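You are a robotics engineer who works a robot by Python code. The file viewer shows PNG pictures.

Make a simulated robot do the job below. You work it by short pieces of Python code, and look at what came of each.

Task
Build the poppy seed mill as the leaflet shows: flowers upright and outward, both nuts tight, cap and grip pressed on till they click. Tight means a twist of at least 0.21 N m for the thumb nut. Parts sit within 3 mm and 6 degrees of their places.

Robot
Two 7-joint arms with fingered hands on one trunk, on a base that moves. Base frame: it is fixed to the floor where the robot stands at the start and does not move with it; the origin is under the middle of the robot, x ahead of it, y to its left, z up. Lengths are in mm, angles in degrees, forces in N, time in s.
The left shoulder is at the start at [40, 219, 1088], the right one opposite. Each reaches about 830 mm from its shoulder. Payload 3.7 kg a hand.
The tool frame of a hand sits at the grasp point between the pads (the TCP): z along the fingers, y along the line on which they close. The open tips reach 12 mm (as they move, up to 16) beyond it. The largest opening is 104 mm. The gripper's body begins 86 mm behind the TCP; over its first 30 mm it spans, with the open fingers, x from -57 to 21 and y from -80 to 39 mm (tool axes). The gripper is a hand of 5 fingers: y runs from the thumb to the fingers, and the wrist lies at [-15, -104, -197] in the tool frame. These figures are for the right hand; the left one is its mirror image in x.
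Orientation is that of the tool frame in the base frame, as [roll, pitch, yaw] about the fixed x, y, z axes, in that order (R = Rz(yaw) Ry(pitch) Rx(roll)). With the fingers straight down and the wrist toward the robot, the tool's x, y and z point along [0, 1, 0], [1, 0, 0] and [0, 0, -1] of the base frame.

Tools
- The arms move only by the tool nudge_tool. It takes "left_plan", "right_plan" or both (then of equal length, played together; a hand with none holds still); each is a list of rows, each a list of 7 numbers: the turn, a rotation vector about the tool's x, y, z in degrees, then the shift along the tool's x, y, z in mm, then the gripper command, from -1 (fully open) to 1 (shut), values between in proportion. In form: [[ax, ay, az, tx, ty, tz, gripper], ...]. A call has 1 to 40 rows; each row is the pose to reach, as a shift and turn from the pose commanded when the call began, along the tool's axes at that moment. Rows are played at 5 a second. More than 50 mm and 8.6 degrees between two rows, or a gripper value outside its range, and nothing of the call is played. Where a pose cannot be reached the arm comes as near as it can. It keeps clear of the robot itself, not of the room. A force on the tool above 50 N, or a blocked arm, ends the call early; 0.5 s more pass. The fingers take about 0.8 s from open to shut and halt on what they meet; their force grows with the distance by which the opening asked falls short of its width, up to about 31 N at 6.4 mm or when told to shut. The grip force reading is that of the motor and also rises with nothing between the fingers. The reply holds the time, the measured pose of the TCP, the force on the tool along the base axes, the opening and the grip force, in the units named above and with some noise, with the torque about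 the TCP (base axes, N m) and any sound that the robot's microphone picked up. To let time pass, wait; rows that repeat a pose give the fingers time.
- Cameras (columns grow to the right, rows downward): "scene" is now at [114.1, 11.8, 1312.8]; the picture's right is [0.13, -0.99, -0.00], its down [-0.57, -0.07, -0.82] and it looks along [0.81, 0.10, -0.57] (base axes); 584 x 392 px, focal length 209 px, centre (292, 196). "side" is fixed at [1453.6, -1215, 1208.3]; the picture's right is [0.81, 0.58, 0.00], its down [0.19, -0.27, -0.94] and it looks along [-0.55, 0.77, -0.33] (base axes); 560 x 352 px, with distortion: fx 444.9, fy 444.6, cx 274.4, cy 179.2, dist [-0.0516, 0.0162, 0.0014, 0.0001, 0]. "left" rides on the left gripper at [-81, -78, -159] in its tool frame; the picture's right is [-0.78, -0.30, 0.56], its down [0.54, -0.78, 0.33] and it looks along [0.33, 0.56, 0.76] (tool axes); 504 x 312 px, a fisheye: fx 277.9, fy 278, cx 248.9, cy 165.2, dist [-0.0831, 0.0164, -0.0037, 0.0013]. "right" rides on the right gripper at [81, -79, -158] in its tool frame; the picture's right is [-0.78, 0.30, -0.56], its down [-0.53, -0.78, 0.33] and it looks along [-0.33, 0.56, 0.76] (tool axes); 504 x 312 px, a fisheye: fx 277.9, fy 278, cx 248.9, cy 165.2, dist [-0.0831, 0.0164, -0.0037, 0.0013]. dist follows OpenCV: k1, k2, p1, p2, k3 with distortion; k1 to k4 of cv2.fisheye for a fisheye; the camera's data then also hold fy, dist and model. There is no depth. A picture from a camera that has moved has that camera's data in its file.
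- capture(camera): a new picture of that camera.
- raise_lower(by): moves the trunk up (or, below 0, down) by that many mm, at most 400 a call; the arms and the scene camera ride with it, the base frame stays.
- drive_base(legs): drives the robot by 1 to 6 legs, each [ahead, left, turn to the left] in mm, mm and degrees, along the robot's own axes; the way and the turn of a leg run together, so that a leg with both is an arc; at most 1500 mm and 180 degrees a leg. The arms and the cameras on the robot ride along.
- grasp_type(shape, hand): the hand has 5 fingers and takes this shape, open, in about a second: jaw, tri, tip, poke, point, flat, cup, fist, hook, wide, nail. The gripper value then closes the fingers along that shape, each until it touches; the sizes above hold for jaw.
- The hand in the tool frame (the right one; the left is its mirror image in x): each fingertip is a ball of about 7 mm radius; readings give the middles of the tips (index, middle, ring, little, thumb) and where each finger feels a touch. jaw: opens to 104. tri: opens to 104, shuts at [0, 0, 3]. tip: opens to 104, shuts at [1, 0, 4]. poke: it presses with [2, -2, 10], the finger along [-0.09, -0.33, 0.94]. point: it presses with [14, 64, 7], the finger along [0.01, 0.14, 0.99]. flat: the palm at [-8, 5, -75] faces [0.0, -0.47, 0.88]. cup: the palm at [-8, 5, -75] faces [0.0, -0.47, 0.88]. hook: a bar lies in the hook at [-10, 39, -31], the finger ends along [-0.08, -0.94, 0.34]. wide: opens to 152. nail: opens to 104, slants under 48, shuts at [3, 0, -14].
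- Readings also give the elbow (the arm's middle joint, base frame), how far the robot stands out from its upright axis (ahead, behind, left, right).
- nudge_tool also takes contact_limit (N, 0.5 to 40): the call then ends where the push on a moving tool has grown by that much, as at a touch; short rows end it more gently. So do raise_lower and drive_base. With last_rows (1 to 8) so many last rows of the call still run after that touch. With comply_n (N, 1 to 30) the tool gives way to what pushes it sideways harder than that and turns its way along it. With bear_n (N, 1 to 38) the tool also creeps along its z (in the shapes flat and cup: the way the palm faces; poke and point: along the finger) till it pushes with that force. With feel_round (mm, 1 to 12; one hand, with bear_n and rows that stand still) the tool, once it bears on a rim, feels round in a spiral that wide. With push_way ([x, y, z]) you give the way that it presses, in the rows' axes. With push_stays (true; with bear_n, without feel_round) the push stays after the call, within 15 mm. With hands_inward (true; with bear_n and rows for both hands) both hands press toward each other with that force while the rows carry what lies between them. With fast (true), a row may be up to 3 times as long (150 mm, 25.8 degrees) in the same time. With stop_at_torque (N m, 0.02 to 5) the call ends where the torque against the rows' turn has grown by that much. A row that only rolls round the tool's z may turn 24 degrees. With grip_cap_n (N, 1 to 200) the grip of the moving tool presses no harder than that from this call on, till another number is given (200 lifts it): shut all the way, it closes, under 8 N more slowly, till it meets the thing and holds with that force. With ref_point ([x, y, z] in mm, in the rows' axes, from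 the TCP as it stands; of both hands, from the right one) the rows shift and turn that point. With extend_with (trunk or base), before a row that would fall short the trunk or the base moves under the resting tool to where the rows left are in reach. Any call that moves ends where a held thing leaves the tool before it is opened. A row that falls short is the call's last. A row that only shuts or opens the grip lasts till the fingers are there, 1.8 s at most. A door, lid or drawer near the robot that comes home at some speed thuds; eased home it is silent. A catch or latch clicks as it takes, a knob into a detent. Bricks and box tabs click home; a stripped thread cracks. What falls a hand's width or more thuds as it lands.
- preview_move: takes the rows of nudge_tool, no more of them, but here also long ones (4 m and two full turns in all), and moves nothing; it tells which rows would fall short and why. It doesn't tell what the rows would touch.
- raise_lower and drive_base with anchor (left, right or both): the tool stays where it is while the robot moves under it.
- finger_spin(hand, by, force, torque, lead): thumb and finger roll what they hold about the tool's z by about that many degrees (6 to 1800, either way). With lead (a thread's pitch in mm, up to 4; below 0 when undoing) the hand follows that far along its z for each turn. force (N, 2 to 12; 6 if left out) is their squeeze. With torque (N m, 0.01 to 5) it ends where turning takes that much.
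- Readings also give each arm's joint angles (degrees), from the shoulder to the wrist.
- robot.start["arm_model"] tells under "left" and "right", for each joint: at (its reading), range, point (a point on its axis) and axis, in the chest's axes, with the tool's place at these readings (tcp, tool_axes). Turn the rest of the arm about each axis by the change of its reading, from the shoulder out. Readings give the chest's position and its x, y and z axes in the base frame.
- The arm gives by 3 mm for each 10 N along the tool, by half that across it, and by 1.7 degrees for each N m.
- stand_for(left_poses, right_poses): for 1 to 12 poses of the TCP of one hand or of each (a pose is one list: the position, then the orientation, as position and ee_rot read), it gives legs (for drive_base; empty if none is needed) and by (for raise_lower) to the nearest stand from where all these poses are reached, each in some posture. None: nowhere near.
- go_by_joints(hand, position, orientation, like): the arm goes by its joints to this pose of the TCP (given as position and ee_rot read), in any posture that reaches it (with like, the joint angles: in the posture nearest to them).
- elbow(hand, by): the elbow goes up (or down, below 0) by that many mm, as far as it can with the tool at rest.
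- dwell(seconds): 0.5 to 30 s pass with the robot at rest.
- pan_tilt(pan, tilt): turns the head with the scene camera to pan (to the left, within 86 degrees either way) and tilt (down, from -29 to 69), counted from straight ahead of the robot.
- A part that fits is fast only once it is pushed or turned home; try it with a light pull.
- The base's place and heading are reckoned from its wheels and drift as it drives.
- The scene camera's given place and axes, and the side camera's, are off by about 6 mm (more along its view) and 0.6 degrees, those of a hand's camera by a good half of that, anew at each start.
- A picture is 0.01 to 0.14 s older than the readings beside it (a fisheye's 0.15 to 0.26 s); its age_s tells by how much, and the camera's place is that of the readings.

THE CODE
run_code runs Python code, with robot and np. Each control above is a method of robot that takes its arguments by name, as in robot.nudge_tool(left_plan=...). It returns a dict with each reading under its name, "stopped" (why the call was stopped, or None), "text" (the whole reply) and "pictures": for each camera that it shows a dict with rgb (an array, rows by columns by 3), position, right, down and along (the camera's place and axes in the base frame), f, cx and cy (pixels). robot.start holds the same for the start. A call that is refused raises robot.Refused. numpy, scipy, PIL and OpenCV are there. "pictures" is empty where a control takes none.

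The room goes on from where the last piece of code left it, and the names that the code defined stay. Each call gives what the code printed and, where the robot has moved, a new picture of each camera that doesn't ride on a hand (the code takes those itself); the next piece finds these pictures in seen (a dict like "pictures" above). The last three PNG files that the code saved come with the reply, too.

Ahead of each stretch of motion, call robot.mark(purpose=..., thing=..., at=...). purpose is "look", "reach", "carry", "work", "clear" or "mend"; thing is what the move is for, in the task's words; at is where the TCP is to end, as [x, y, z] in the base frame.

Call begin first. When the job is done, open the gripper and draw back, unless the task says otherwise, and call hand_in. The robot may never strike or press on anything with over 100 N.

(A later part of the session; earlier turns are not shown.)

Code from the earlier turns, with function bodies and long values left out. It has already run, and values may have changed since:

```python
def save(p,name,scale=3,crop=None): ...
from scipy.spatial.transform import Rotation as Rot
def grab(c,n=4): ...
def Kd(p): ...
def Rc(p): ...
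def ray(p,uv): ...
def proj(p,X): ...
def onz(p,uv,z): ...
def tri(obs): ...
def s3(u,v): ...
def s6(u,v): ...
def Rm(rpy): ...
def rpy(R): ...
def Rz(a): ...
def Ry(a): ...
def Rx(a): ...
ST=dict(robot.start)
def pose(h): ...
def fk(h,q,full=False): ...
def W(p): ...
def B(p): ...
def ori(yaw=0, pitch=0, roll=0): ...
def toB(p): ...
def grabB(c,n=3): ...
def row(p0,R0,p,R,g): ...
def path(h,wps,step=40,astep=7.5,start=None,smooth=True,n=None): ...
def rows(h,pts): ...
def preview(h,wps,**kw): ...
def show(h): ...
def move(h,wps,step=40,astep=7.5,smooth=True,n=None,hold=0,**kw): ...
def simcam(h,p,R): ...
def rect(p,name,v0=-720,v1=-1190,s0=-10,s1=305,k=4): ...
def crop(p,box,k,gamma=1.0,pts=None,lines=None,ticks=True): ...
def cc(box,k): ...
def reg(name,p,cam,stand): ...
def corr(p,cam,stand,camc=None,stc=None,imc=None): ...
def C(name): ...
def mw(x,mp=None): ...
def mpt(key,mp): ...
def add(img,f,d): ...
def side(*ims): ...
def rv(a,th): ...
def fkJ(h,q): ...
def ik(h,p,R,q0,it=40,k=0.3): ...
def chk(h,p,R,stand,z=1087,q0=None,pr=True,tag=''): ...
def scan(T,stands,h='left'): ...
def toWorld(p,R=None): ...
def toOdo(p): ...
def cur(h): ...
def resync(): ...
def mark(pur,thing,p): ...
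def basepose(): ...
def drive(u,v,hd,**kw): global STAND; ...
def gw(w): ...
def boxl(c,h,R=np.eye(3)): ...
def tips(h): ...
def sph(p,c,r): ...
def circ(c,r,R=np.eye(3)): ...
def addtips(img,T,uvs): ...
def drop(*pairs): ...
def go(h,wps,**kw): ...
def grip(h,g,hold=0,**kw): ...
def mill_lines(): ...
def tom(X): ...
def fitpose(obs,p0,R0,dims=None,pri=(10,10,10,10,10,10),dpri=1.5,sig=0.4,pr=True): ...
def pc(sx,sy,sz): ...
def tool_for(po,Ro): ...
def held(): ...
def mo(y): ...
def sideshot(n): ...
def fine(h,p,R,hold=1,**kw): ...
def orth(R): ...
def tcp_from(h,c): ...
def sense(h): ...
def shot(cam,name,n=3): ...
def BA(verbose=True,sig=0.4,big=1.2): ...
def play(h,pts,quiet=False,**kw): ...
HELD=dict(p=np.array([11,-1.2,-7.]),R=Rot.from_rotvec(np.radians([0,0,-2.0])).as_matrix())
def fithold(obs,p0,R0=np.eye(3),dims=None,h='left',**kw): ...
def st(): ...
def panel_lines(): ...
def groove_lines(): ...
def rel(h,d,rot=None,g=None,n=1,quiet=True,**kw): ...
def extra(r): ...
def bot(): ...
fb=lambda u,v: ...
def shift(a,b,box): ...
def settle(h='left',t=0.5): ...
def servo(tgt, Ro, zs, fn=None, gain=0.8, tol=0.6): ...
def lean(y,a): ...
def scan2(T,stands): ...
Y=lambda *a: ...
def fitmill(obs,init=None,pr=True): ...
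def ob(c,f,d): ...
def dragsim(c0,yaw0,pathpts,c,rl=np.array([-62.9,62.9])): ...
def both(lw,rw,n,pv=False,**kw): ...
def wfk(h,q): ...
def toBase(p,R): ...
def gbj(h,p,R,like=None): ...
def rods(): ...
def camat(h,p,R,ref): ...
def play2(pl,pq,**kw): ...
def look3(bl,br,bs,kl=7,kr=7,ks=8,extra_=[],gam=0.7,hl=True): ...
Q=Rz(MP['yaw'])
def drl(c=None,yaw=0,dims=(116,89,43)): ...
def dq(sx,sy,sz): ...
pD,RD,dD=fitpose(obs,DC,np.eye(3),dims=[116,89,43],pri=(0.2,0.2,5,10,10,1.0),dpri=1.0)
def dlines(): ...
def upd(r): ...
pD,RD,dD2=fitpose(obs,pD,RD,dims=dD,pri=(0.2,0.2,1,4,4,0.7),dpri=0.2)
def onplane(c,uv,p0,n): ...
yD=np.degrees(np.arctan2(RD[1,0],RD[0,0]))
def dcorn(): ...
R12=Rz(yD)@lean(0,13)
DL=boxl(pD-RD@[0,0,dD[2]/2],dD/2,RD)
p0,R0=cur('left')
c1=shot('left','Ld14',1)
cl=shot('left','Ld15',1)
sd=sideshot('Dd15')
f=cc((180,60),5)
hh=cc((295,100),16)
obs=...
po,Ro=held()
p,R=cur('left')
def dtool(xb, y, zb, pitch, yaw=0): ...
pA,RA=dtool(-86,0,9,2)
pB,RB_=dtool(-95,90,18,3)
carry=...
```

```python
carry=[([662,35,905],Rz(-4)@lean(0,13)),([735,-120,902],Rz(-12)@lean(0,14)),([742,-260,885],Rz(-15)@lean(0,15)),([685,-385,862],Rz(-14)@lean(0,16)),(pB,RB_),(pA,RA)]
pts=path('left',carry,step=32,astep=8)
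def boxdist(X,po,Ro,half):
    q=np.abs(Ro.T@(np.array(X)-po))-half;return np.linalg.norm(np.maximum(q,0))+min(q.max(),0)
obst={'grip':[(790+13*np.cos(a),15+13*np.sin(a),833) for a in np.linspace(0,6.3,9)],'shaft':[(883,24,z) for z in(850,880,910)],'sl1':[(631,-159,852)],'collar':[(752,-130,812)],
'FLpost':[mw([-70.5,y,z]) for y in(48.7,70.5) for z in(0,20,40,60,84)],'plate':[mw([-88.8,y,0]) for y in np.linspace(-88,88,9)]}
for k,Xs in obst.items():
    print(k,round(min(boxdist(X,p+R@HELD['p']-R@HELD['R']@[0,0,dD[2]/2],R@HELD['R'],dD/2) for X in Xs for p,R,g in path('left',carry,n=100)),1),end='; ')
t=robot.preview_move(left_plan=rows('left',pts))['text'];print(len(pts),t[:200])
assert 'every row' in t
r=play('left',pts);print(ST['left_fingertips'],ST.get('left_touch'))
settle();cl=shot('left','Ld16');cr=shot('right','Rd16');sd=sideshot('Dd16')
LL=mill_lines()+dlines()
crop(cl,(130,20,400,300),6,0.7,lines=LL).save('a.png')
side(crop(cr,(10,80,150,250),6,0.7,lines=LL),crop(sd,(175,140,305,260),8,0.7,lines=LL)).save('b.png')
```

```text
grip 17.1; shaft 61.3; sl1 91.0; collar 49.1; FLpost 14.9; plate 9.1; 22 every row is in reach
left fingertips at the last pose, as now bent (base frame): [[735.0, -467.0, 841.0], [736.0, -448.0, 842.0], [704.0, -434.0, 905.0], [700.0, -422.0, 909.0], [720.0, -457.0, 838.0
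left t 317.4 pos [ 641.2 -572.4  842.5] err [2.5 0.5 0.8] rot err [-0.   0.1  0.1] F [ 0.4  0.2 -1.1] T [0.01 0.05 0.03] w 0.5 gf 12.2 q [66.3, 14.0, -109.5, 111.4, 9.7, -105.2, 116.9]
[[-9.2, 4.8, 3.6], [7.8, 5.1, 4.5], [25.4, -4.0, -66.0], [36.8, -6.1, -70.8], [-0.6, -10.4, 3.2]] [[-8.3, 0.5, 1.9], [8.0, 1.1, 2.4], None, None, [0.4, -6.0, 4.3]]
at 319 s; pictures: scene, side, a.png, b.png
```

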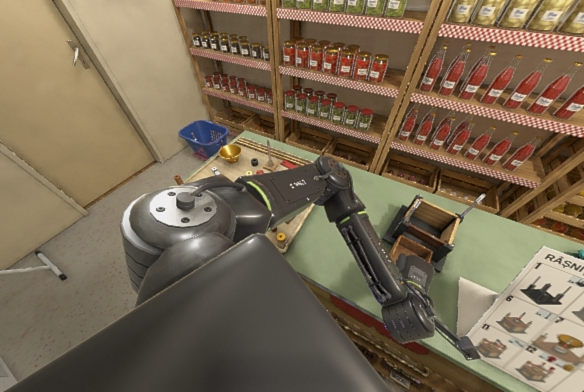

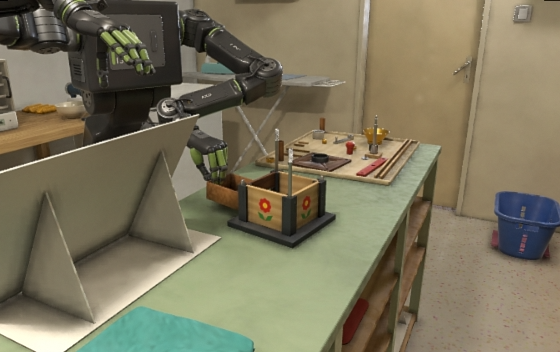

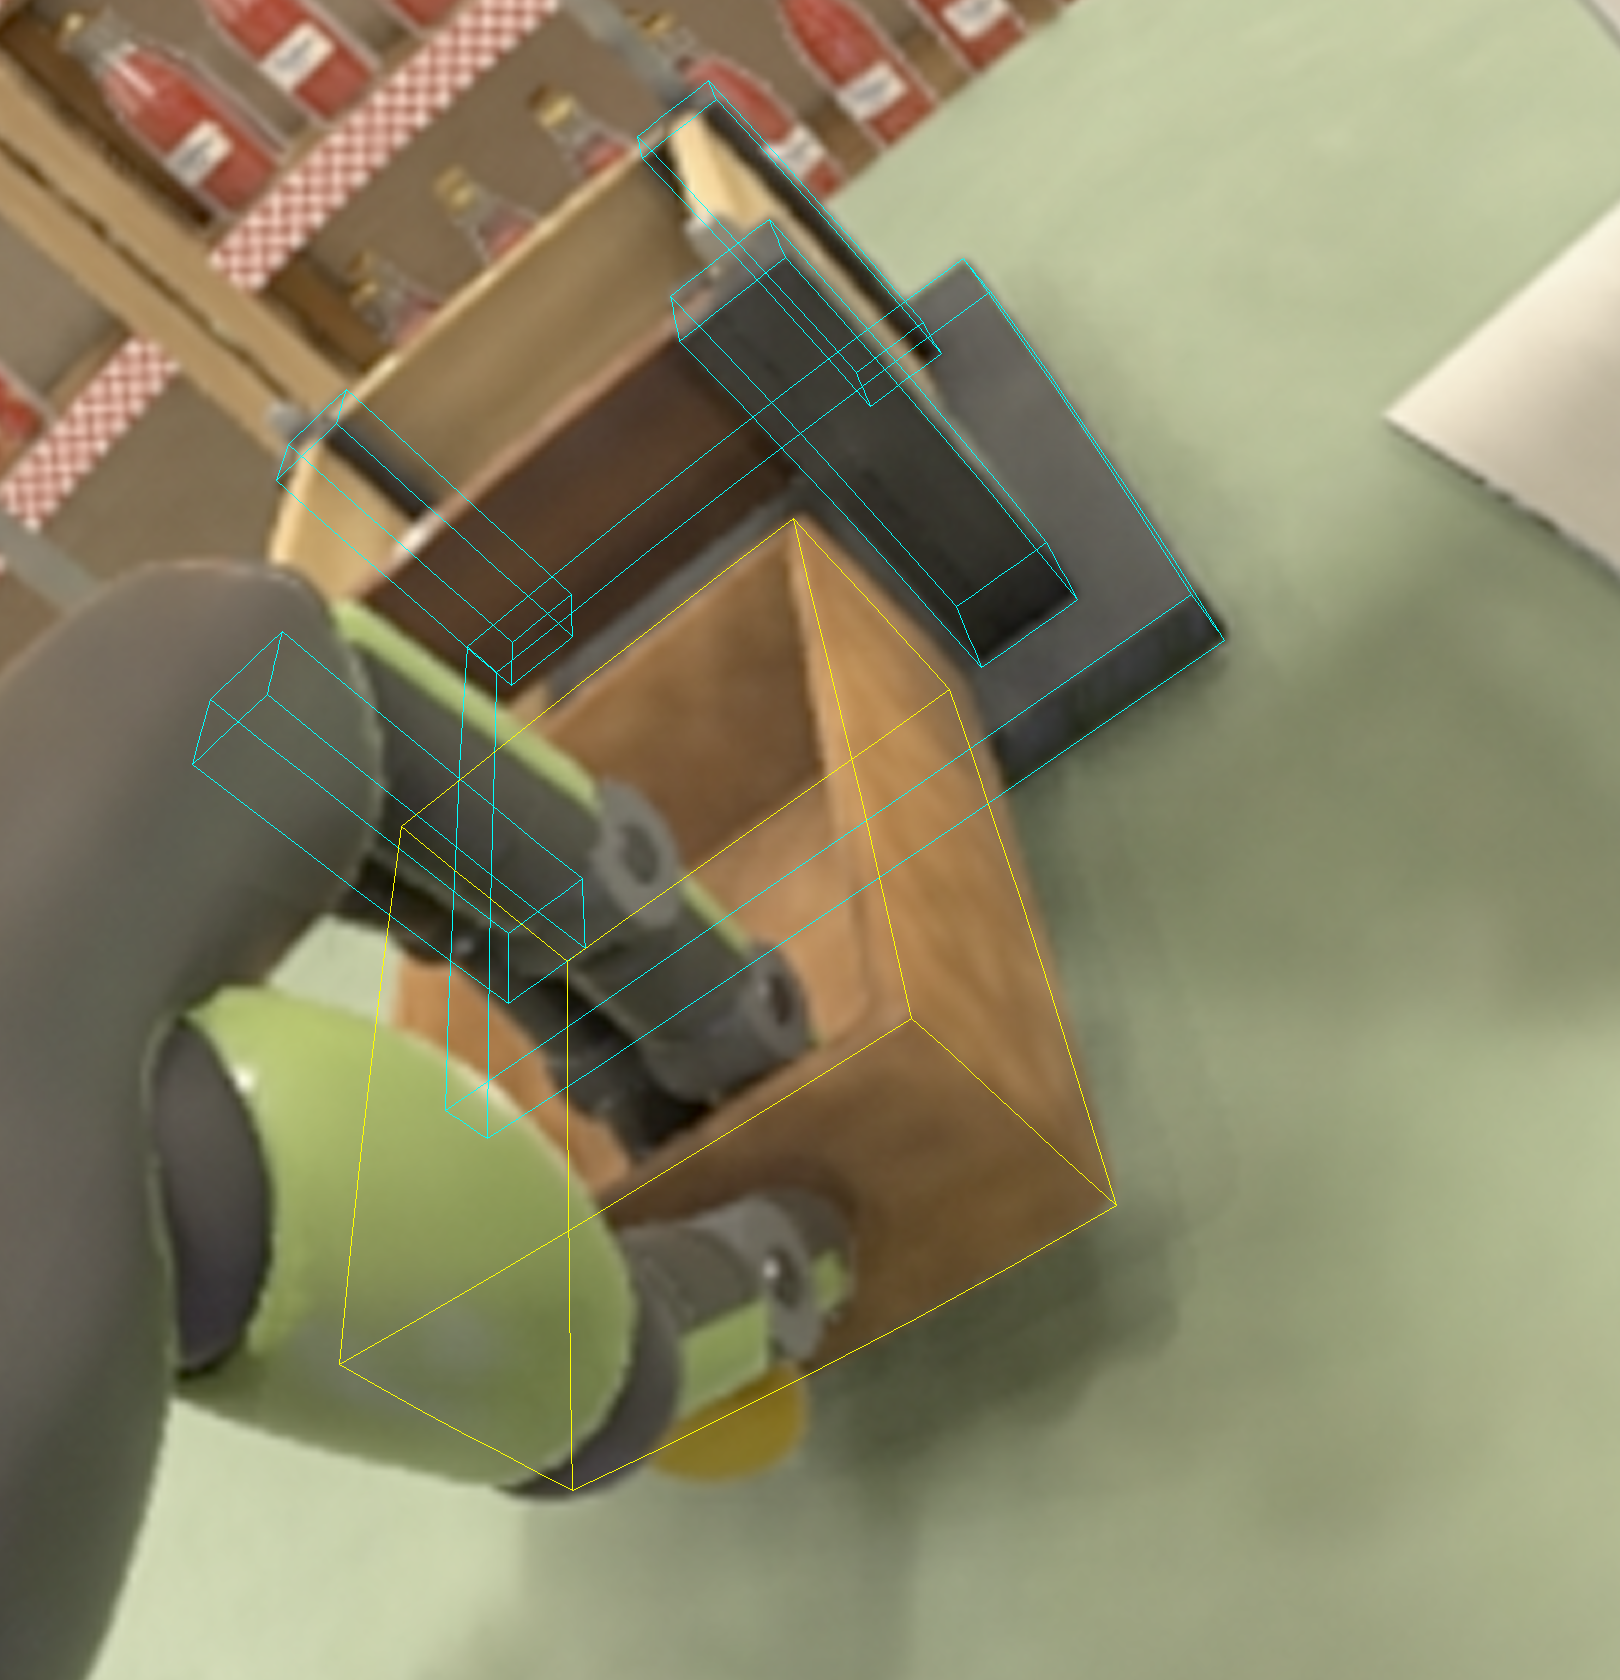

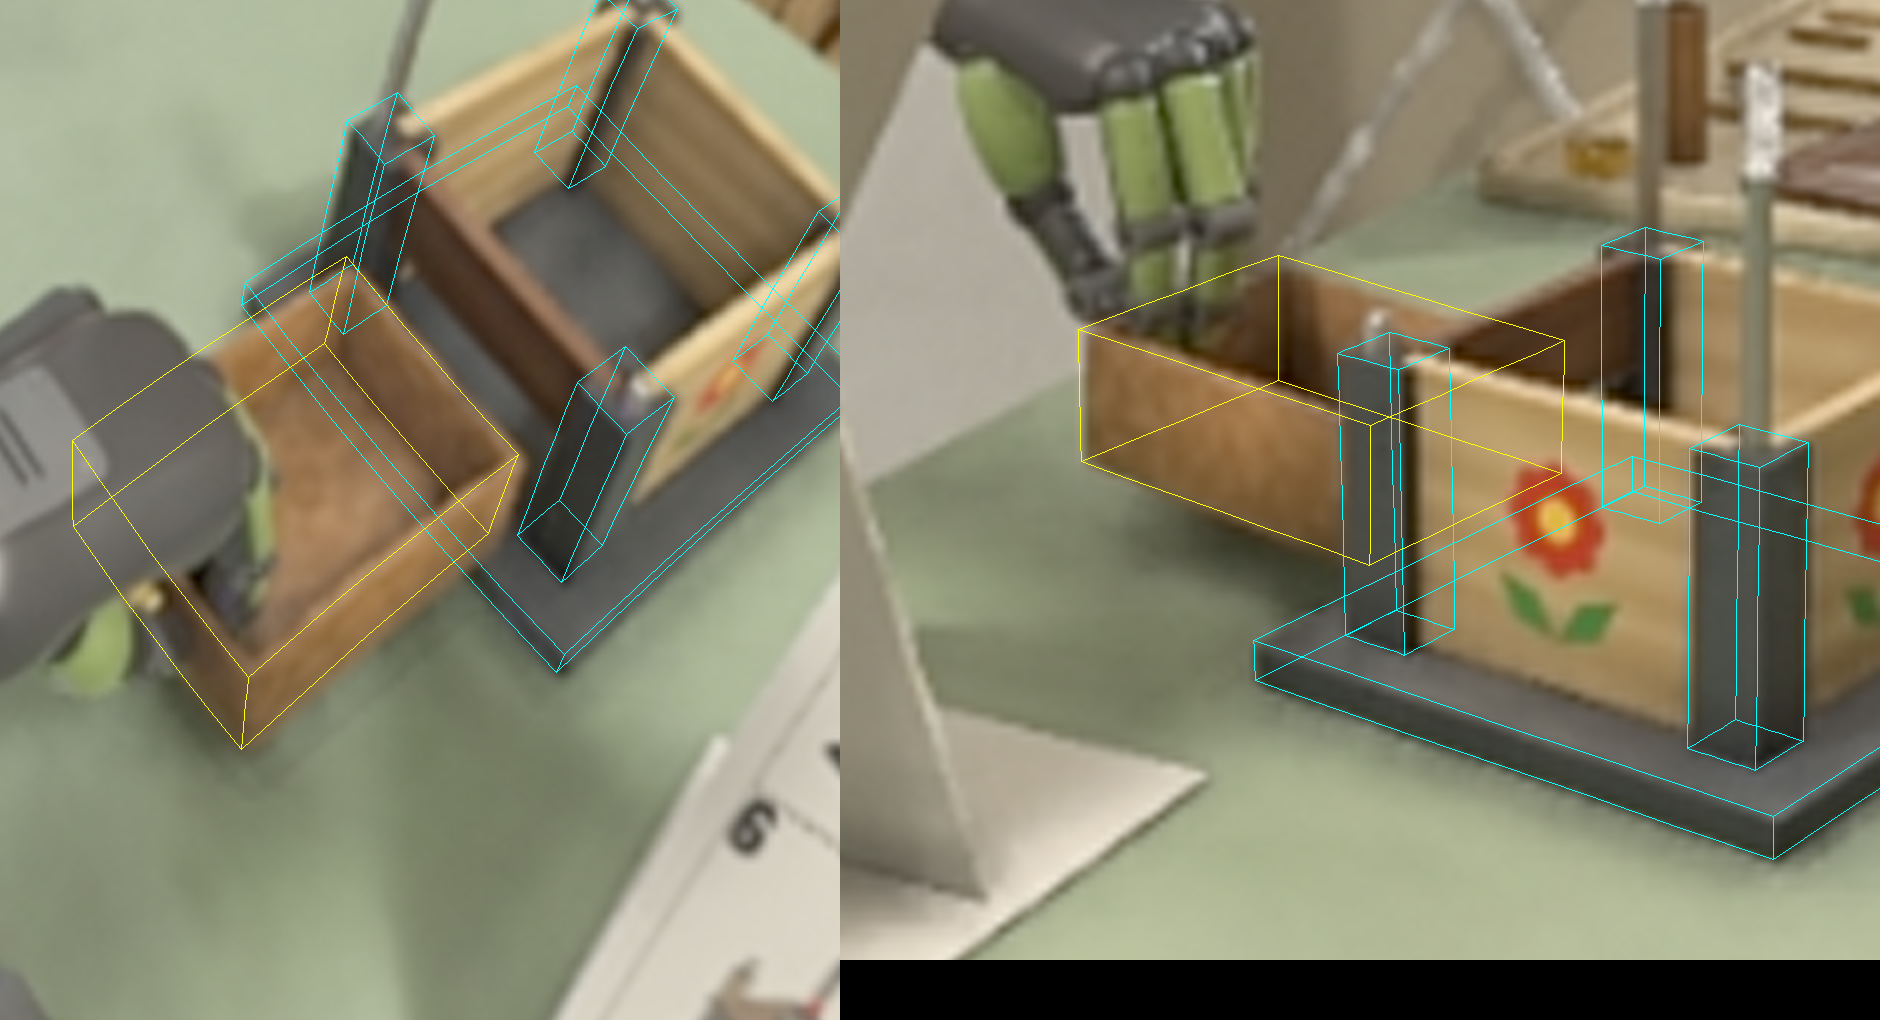

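```python
f=cc((130,20),6);g=cc((10,80),6);hh=cc((175,140),8)
obs=[(cl,dq(1,-1,0),f(803,513)),(cl,dq(1,-1,1),f(972,688)),(cl,dq(-1,-1,0),f(917,1025)),(cl,dq(-1,-1,1),f(1118,1202)),
(cr,dq(1,1,0),g(346,263)),(cr,dq(1,-1,0),g(525,463)),(cr,dq(1,-1,1),g(497,548)),(cr,dq(-1,-1,0),g(256,683)),(cr,dq(-1,-1,1),g(252,753)),
(sd,dq(-1,-1,0),hh(243,330)),(sd,dq(-1,-1,1),hh(243,463)),(sd,dq(-1,1,0),hh(440,258))]
fithold(obs,HELD['p'],HELD['R'],dims=dD,dpri=0.7,pri=(30,30,30,30,30,30))
def dst():
    po,Ro=held();print('drawer rpy',Rot.from_matrix(Q.T@Ro).as_euler('xyz',degrees=True).round(1),{k:tom(v).round(1).tolist() for k,v in dcorn().items() if k in('BRb','BLb','FRb','FLb','BRt','BLt')})
dst()
p1,R1=dtool(-80,0,2.5,0.5)
r=go('left',[(p1,R1)],n=4,contact_limit=3);dst()
settle();cl=shot('left','Ld17');cr=shot('right','Rd17')
LL=mill_lines()+dlines()
crop(cl,(200,20,360,240),7,0.7,lines=LL).save('a.png');crop(cr,(30,90,130,220),10,0.7,lines=LL).save('b.png')
```

```text
fit [-0.9 -0.  -1.2  0.8 -1.  -1.5] dims [115.9  90.5  43.7] sd [0.3 0.3 0.2 0.4 0.3 0.4 0.6 0.5 0.4] res [ 0.8  0.3 -0.8 -0.6 -0.1 -0.9  1.   0.4  0.8  0.  -0.6 -0.1 -0.7 -0.9
 -1.1 -0.8 -1.3 -0.2 -0.5  0.3 -0.3  0.3  0.5  0.6]
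held [12.9 54.  11.3] [-115.2 -118.1  -23.8]
drawer rpy [-1.   2.1 -1.1] {'FRb': [-200.7, -45.0, 12.8], 'FLb': [-199.0, 44.9, 11.2], 'BRt': [-82.4, -46.6, 52.1], 'BLt': [-80.6, 43.4, 50.5], 'BRb': [-84.0, -47.3, 8.5], 'BLb': [-82.3, 42.6, 6.9]}
left t 322.8 pos [ 641.5 -574.1  833.9] err [-1.8 -0.4  0.3] rot err [ 0.   0.1 -0.1] F [-0.2 -0.5 -0.4] T [-0.    0.05 -0.01] w 0.2 gf 12.2 q [65.7, 12.2, -111.1, 108.7, 8.9, -106.1, 118.0]
drawer rpy [ 0.   0.6 -0.1] {'FRb': [-198.7, -45.7, 3.7], 'FLb': [-198.4, 44.3, 3.8], 'BRt': [-81.4, -46.0, 46.1], 'BLt': [-81.2, 44.0, 46.1], 'BRb': [-81.8, -46.0, 2.5], 'BLb': [-81.7, 44.0, 2.5]}
at 324 s; pictures: scene, side, a.png, b.png
```

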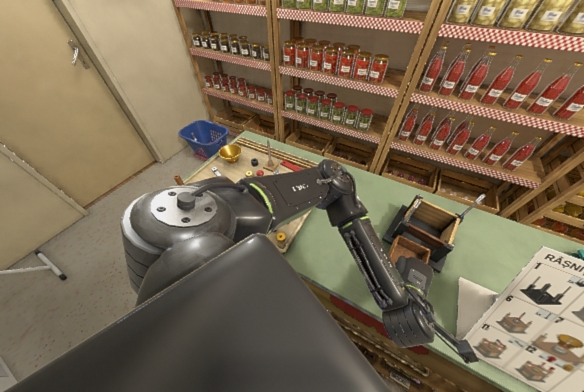

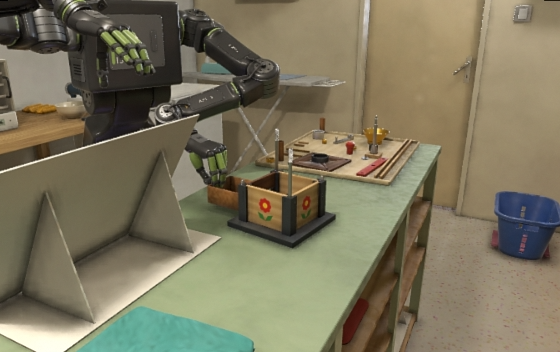

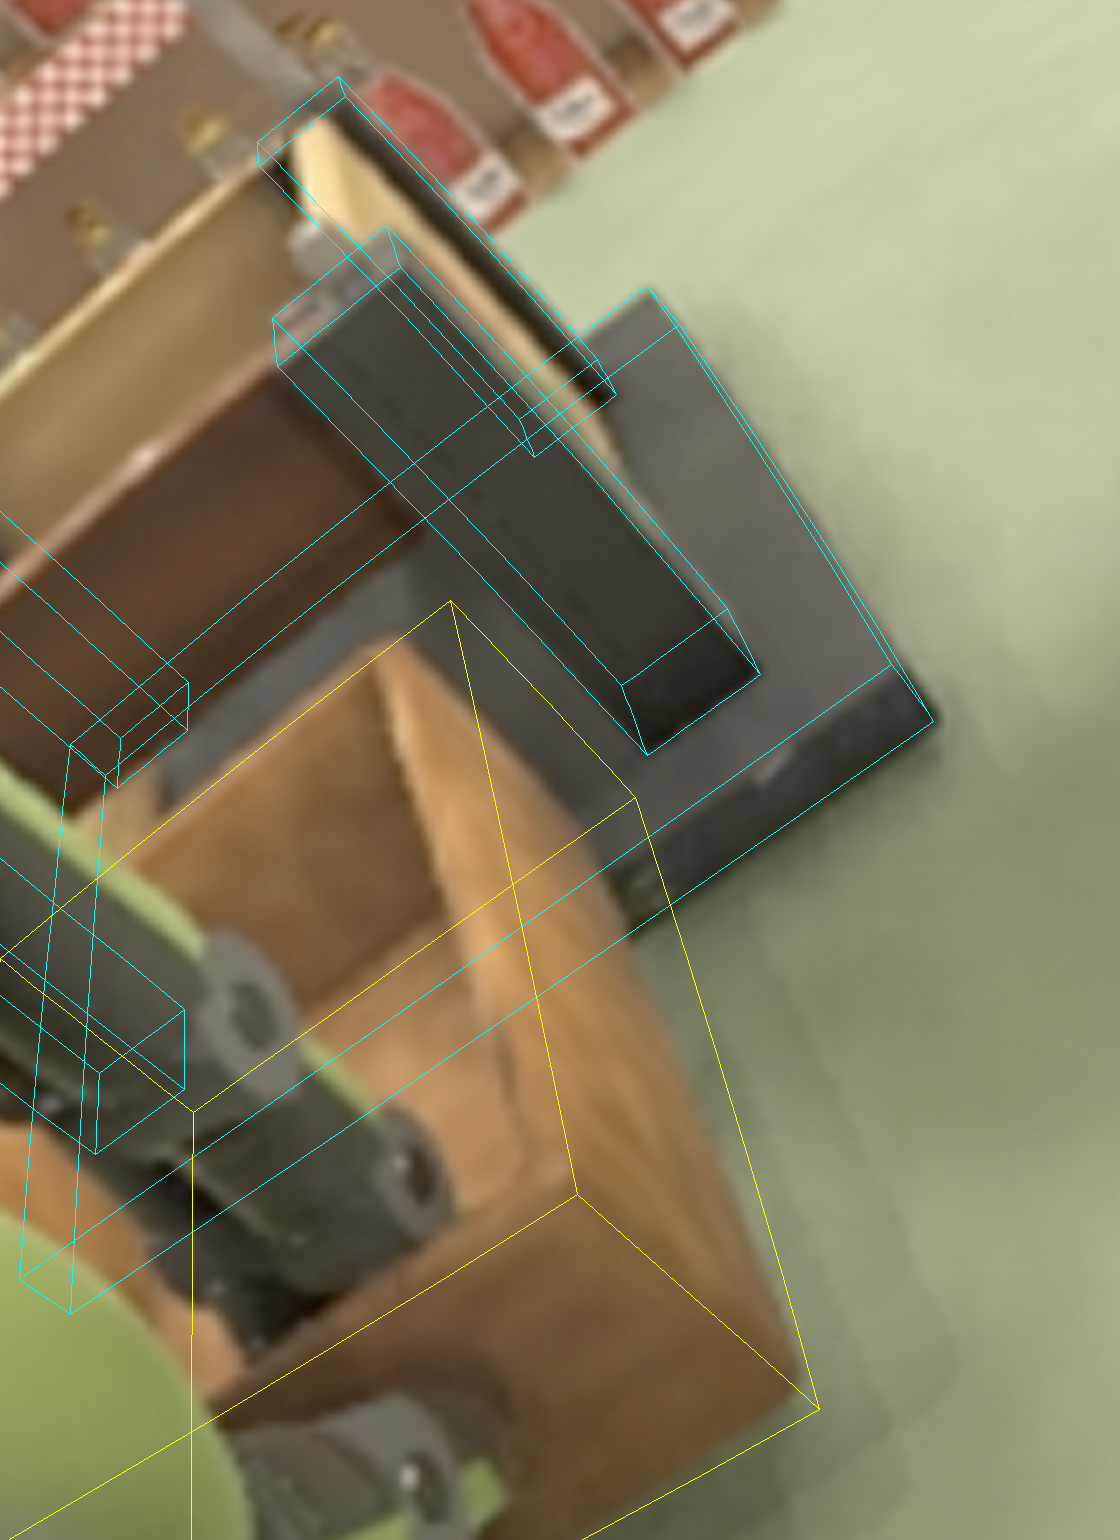

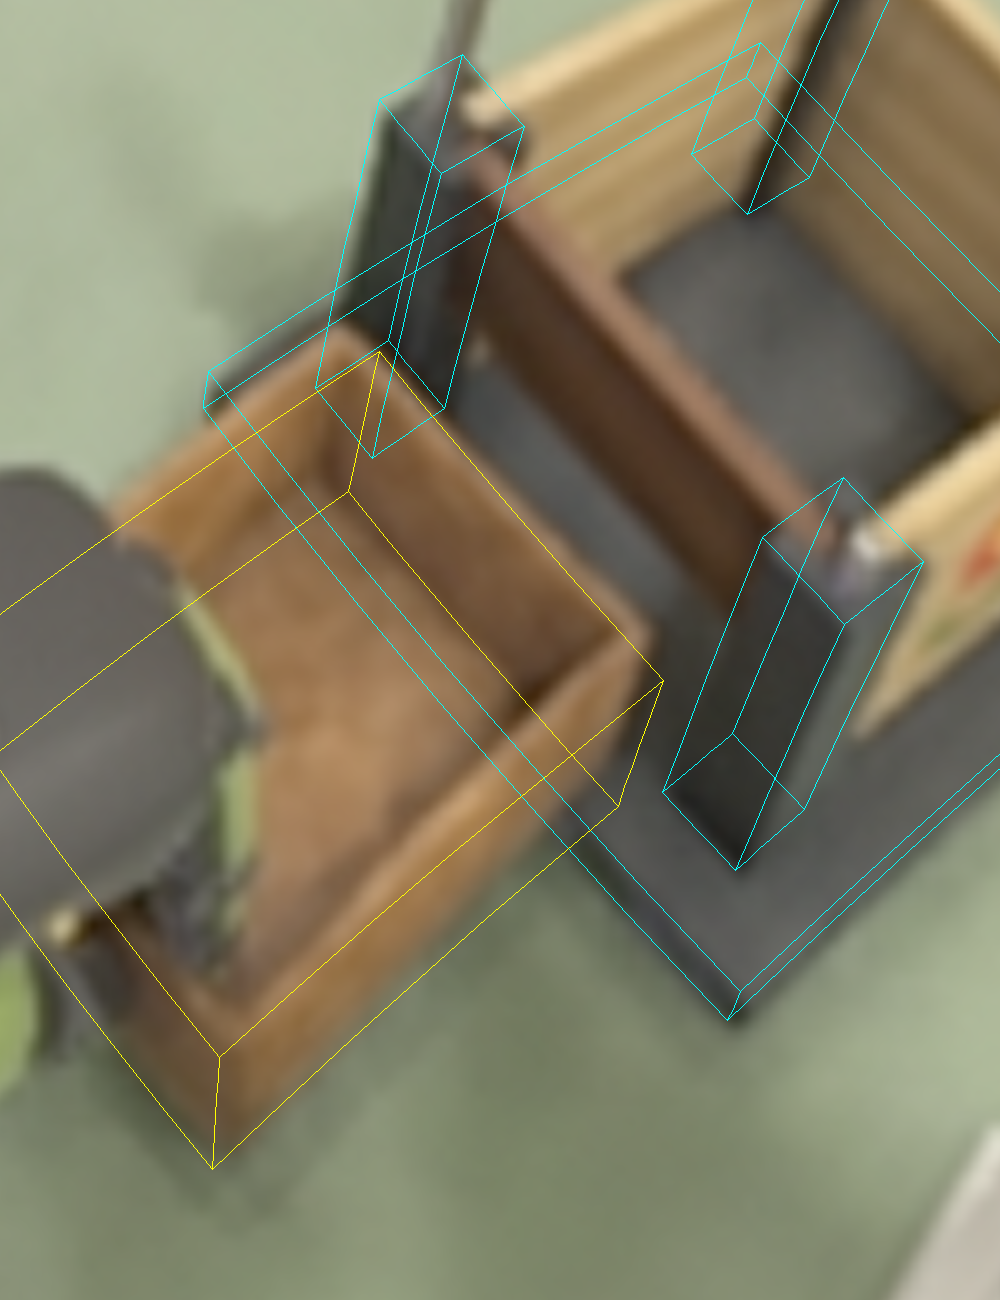

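```python
r=rel('left',Q@[1.5,0,-3.5],n=2,quiet=False,grip_cap_n=10)
ims=[]
for i in range(3):
    settle(t=0.5);cl=shot('left','Ld18',1);ims.append(crop(cl,(220,80,330,240),6,0.7,lines=mill_lines()+dlines()));print(ST['t'],ST['left_fingertips'],B(ST['left_mean force']).round(1))
side(*ims).save('a.png');cr=shot('right','Rd18');crop(cr,(30,90,130,220),10,0.7,lines=mill_lines()+dlines()).save('b.png')
```

```text
left t 326.8 pos [ 644.4 -574.6  829.9] err [ 1.2 -0.5 -0.3] rot err [-0.  -0.   0.1] F [ 0.7  0.9 -0.3] T [-0.01  0.02  0.01] w 0.6 gf 10.0 q [65.4, 12.2, -111.2, 108.1, 8.7, -105.6, 118.0]
327.4 [[-9.0, 4.6, 3.9], [9.3, 4.8, 4.0], [25.4, -4.0, -66.0], [36.8, -6.1, -70.8], [0.3, -9.9, 3.5]] [ 0.   0.2 -0.8]
328.3 [[-9.0, 4.6, 3.9], [9.3, 4.8, 4.0], [25.4, -4.0, -66.0], [36.8, -6.1, -70.8], [0.3, -9.9, 3.5]] [-0.4 -0.  -1.2]
329.1 [[-9.0, 4.6, 3.9], [9.3, 4.8, 4.0], [25.4, -4.0, -66.0], [36.8, -6.1, -70.8], [0.3, -9.9, 3.5]] [ 0.3 -0.  -0.7]
at 331 s; pictures: scene, side, a.png, b.png
```

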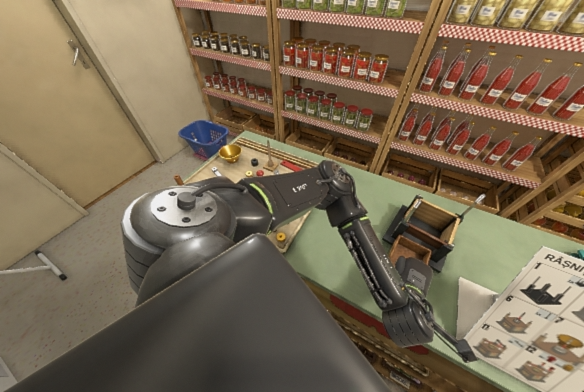

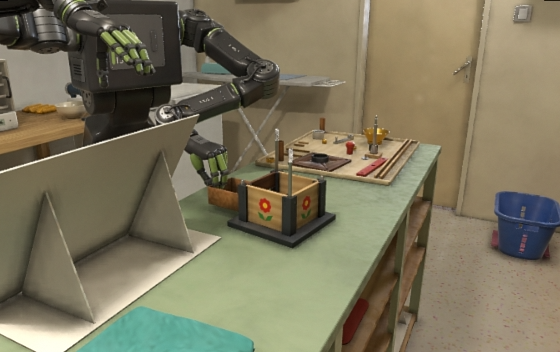

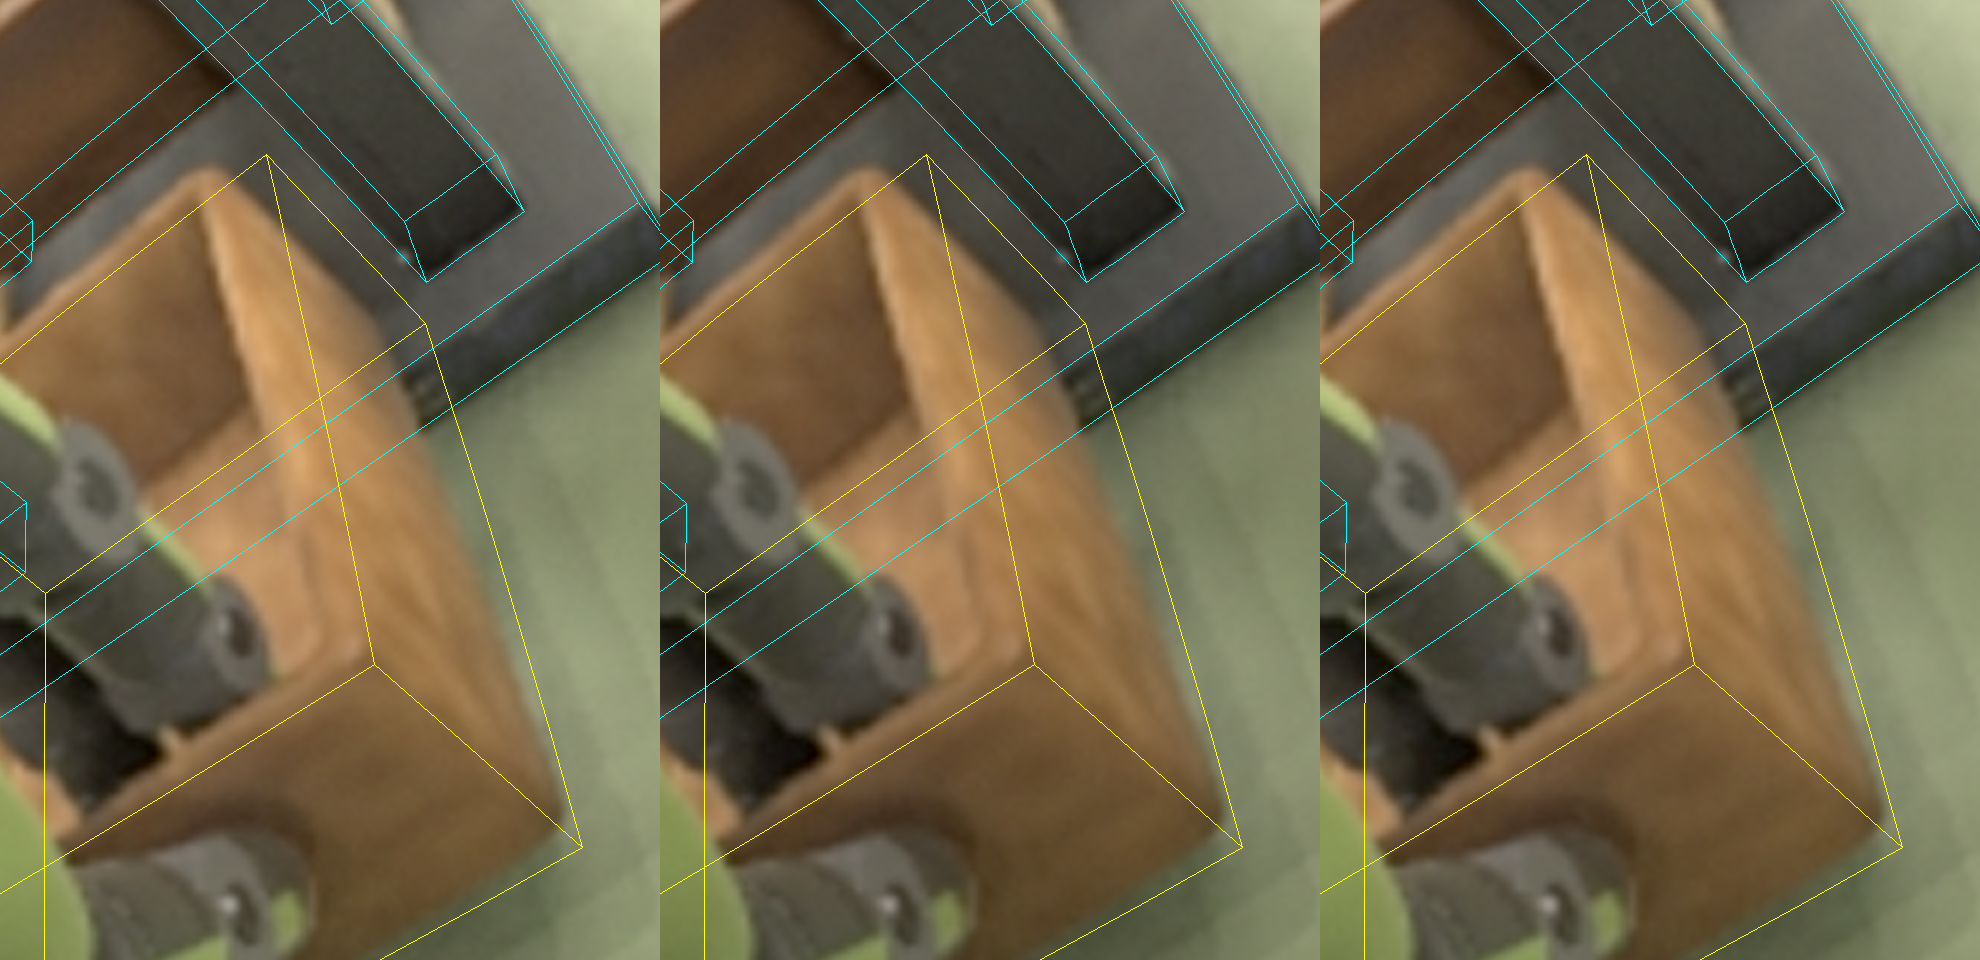

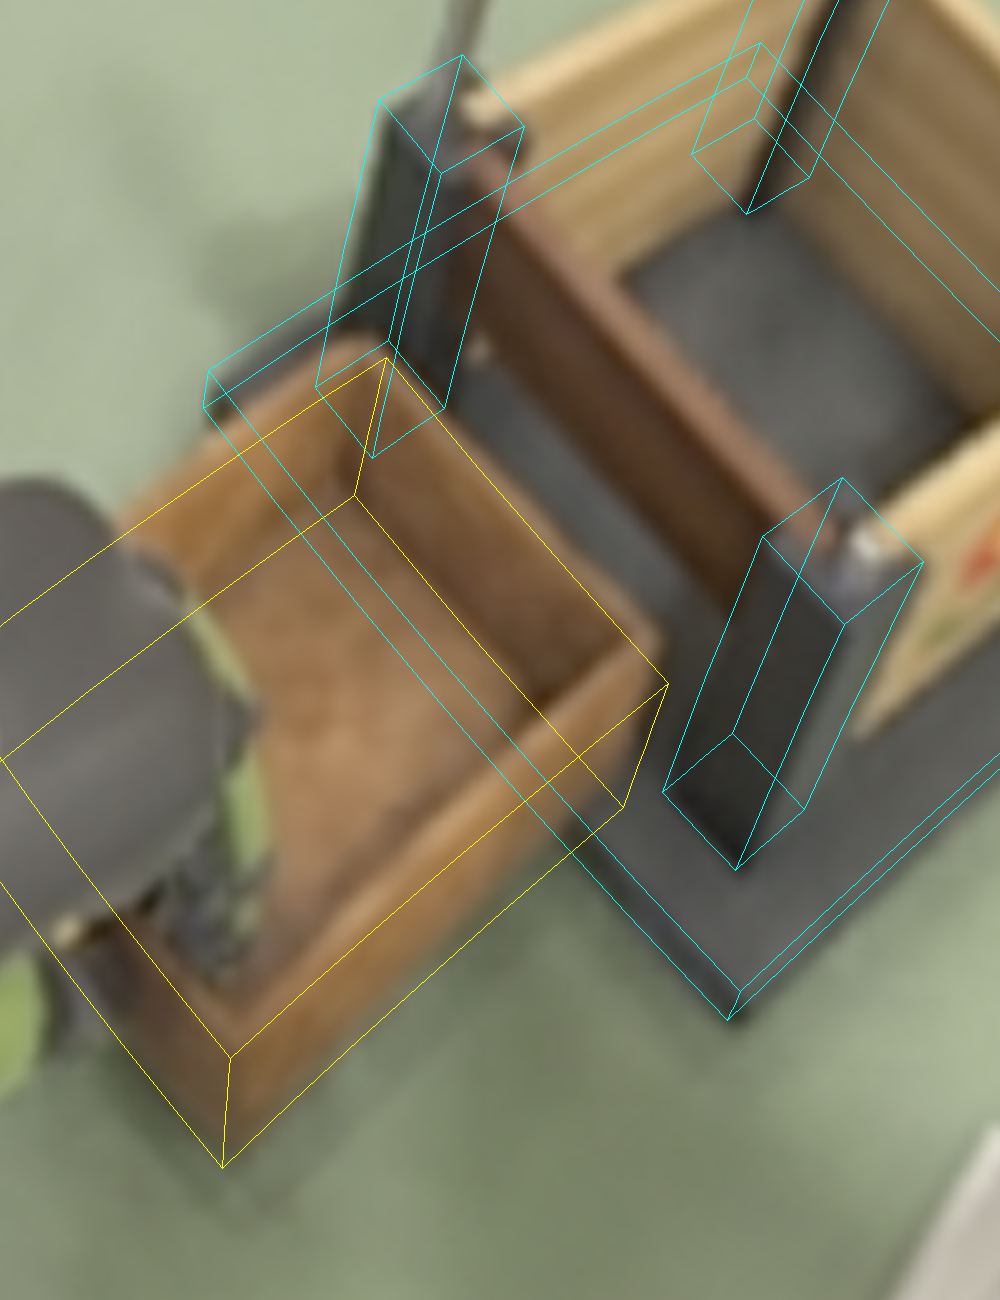

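```python
f=cc((220,80),6);g=cc((30,90),10)
obs=[(cl,dq(1,-1,0),f(207,166)),(cl,dq(1,-1,1),f(380,330)),(cl,dq(-1,-1,0),f(362,642)),(cl,dq(-1,-1,1),f(569,826)),
(cr,dq(1,1,0),g(355,328)),(cr,dq(1,-1,0),g(668,638)),(cr,dq(-1,-1,0),g(240,1042)),(cr,dq(-1,-1,1),g(235,1160))]
fithold(obs,HELD['p'],HELD['R'],dims=dD,dpri=0.7,pri=(30,30,30,30,30,30));dst()
po,Ro=held();e=Rot.from_matrix(Q.T@Ro).as_euler('xyz',degrees=True);bk=tom(po+Ro@[dD[0]/2,0,-dD[2]])
p,R=cur('left');Rn=Rz(-e[2])@R
pn=mw([bk[0]+1,0,bk[2]])-Rn@(HELD['p']+HELD['R']@[dD[0]/2,0,-dD[2]])
r=go('left',[(pn,Rn)],n=3,contact_limit=3);dst()
settle();cl=shot('left','Ld19');cr=shot('right','Rd19')
side(crop(cl,(220,80,330,240),7,0.7,lines=mill_lines()+dlines()),crop(cr,(30,90,130,220),9,0.7,lines=mill_lines()+dlines())).save('a.png')
```

```text
fit [-0.3 -0.9  3.8 -0.1  4.3  1.9] dims [117.3  89.9  44.2] sd [0.4 0.3 0.2 0.6 0.4 0.6 0.6 0.6 0.4] res [ 1.  -0.3 -0.6 -0.1 -0.3  0.   0.6 -0.1  0.  -0.  -1.4 -0.4 -0.1  0.
 -0.1 -0.7]
held [17.2 54.7  9.7] [-119.5 -114.5  -22.6]
drawer rpy [-0.2 -0.3  3.8] {'FRb': [-191.9, -45.1, 1.0], 'FLb': [-197.9, 44.6, 0.7], 'BRt': [-75.6, -37.2, 45.2], 'BLt': [-81.5, 52.5, 44.9], 'BRb': [-75.4, -37.4, 1.7], 'BLb': [-81.3, 52.4, 1.3]}
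left t 333.6 pos [ 643.3 -573.8  830.5] err [-0.9  0.5  0.6] rot err [ 0.  -0.4 -0.1] F [ 0.4  0.  -1.1] T [0.   0.01 0.  ] w 0.6 gf 9.8 q [66.3, 13.6, -112.8, 109.8, 6.9, -102.9, 116.8]
drawer rpy [-0.1 -0.7 -0.1] {'FRb': [-195.0, -44.5, 1.6], 'FLb': [-194.8, 45.4, 1.4], 'BRt': [-78.7, -44.7, 46.6], 'BLt': [-78.5, 45.2, 46.4], 'BRb': [-78.2, -44.8, 3.0], 'BLb': [-78.0, 45.1, 2.8]}
at 335 s; pictures: scene, side, a.png
```

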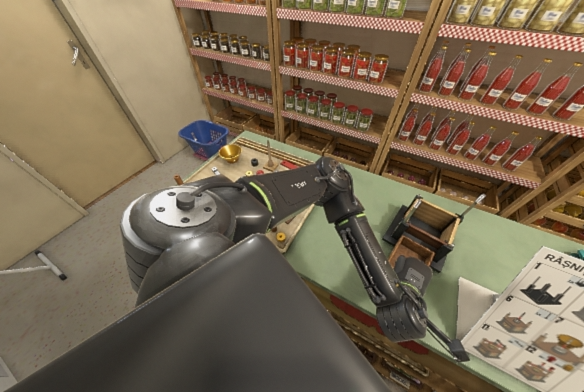

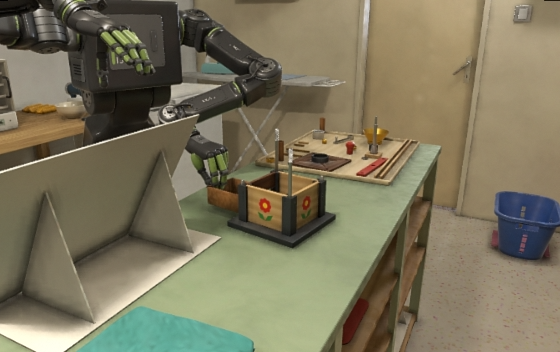

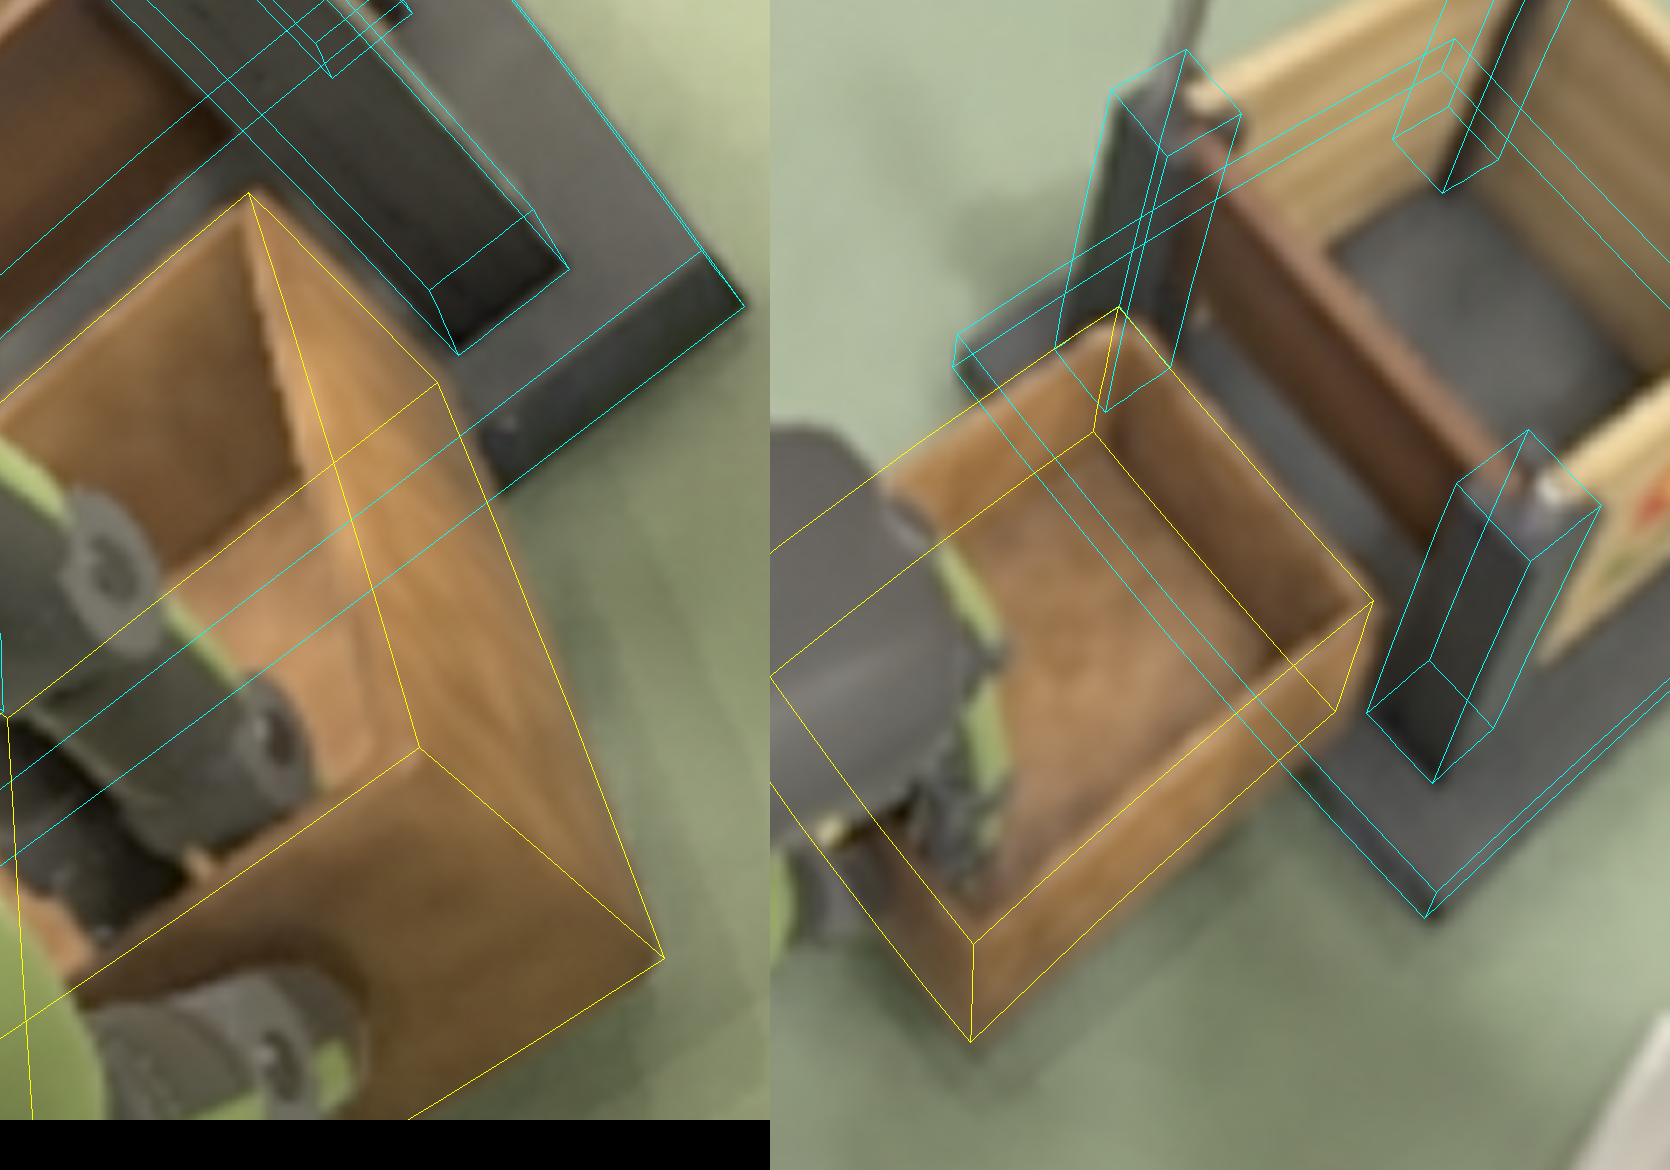

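```python
resync();p0,R0=cur('left');m0=tom(p0);print(m0)
r=move('left',[(mw(m0+[20,0.7,-0.5]),R0)],step=4,contact_limit=2.5);dst()
if r['stopped'] is None:
    r=move('left',[(mw([-91,m0[1]+0.7,m0[2]-0.5]),R0)],step=10,contact_limit=3);dst()
settle();cl=shot('left','Ld20');cr=shot('right','Rd20');sd=sideshot('Dd20')
side(crop(cl,(200,20,380,260),5,0.7,lines=mill_lines()+dlines()),crop(cr,(30,70,150,220),8,0.7,lines=mill_lines()+dlines())).save('a.png')
crop(sd,(195,130,325,250),8,0.7).save('b.png')
```

```text
[-191.95468041  -14.43614797   34.76775737]
left t 338.3 pos [ 651.9 -575.7  831.3] err [0. 0. 0.] rot err [0. 0. 0.] F [-0.8 -0.2 -0.5] T [-0.03  0.01 -0.04] w 1.2 gf 9.4 q [66.5, 14.3, -112.2, 109.0, 6.8, -101.6, 116.0]
  | stopped in row 5 (left hand): the force on the tool changed by as much as was asked; the commanded pose now lies on the row's line, as far along as the tool got
drawer rpy [-0.2 -0.7 -0. ] {'FRb': [-186.1, -44.8, 2.4], 'FLb': [-186.1, 45.2, 2.1], 'BRt': [-69.8, -44.8, 47.3], 'BLt': [-69.8, 45.2, 47.0], 'BRb': [-69.3, -44.9, 3.7], 'BLb': [-69.3, 45.1, 3.5]}
at 340 s; pictures: scene, side, a.png, b.png
```

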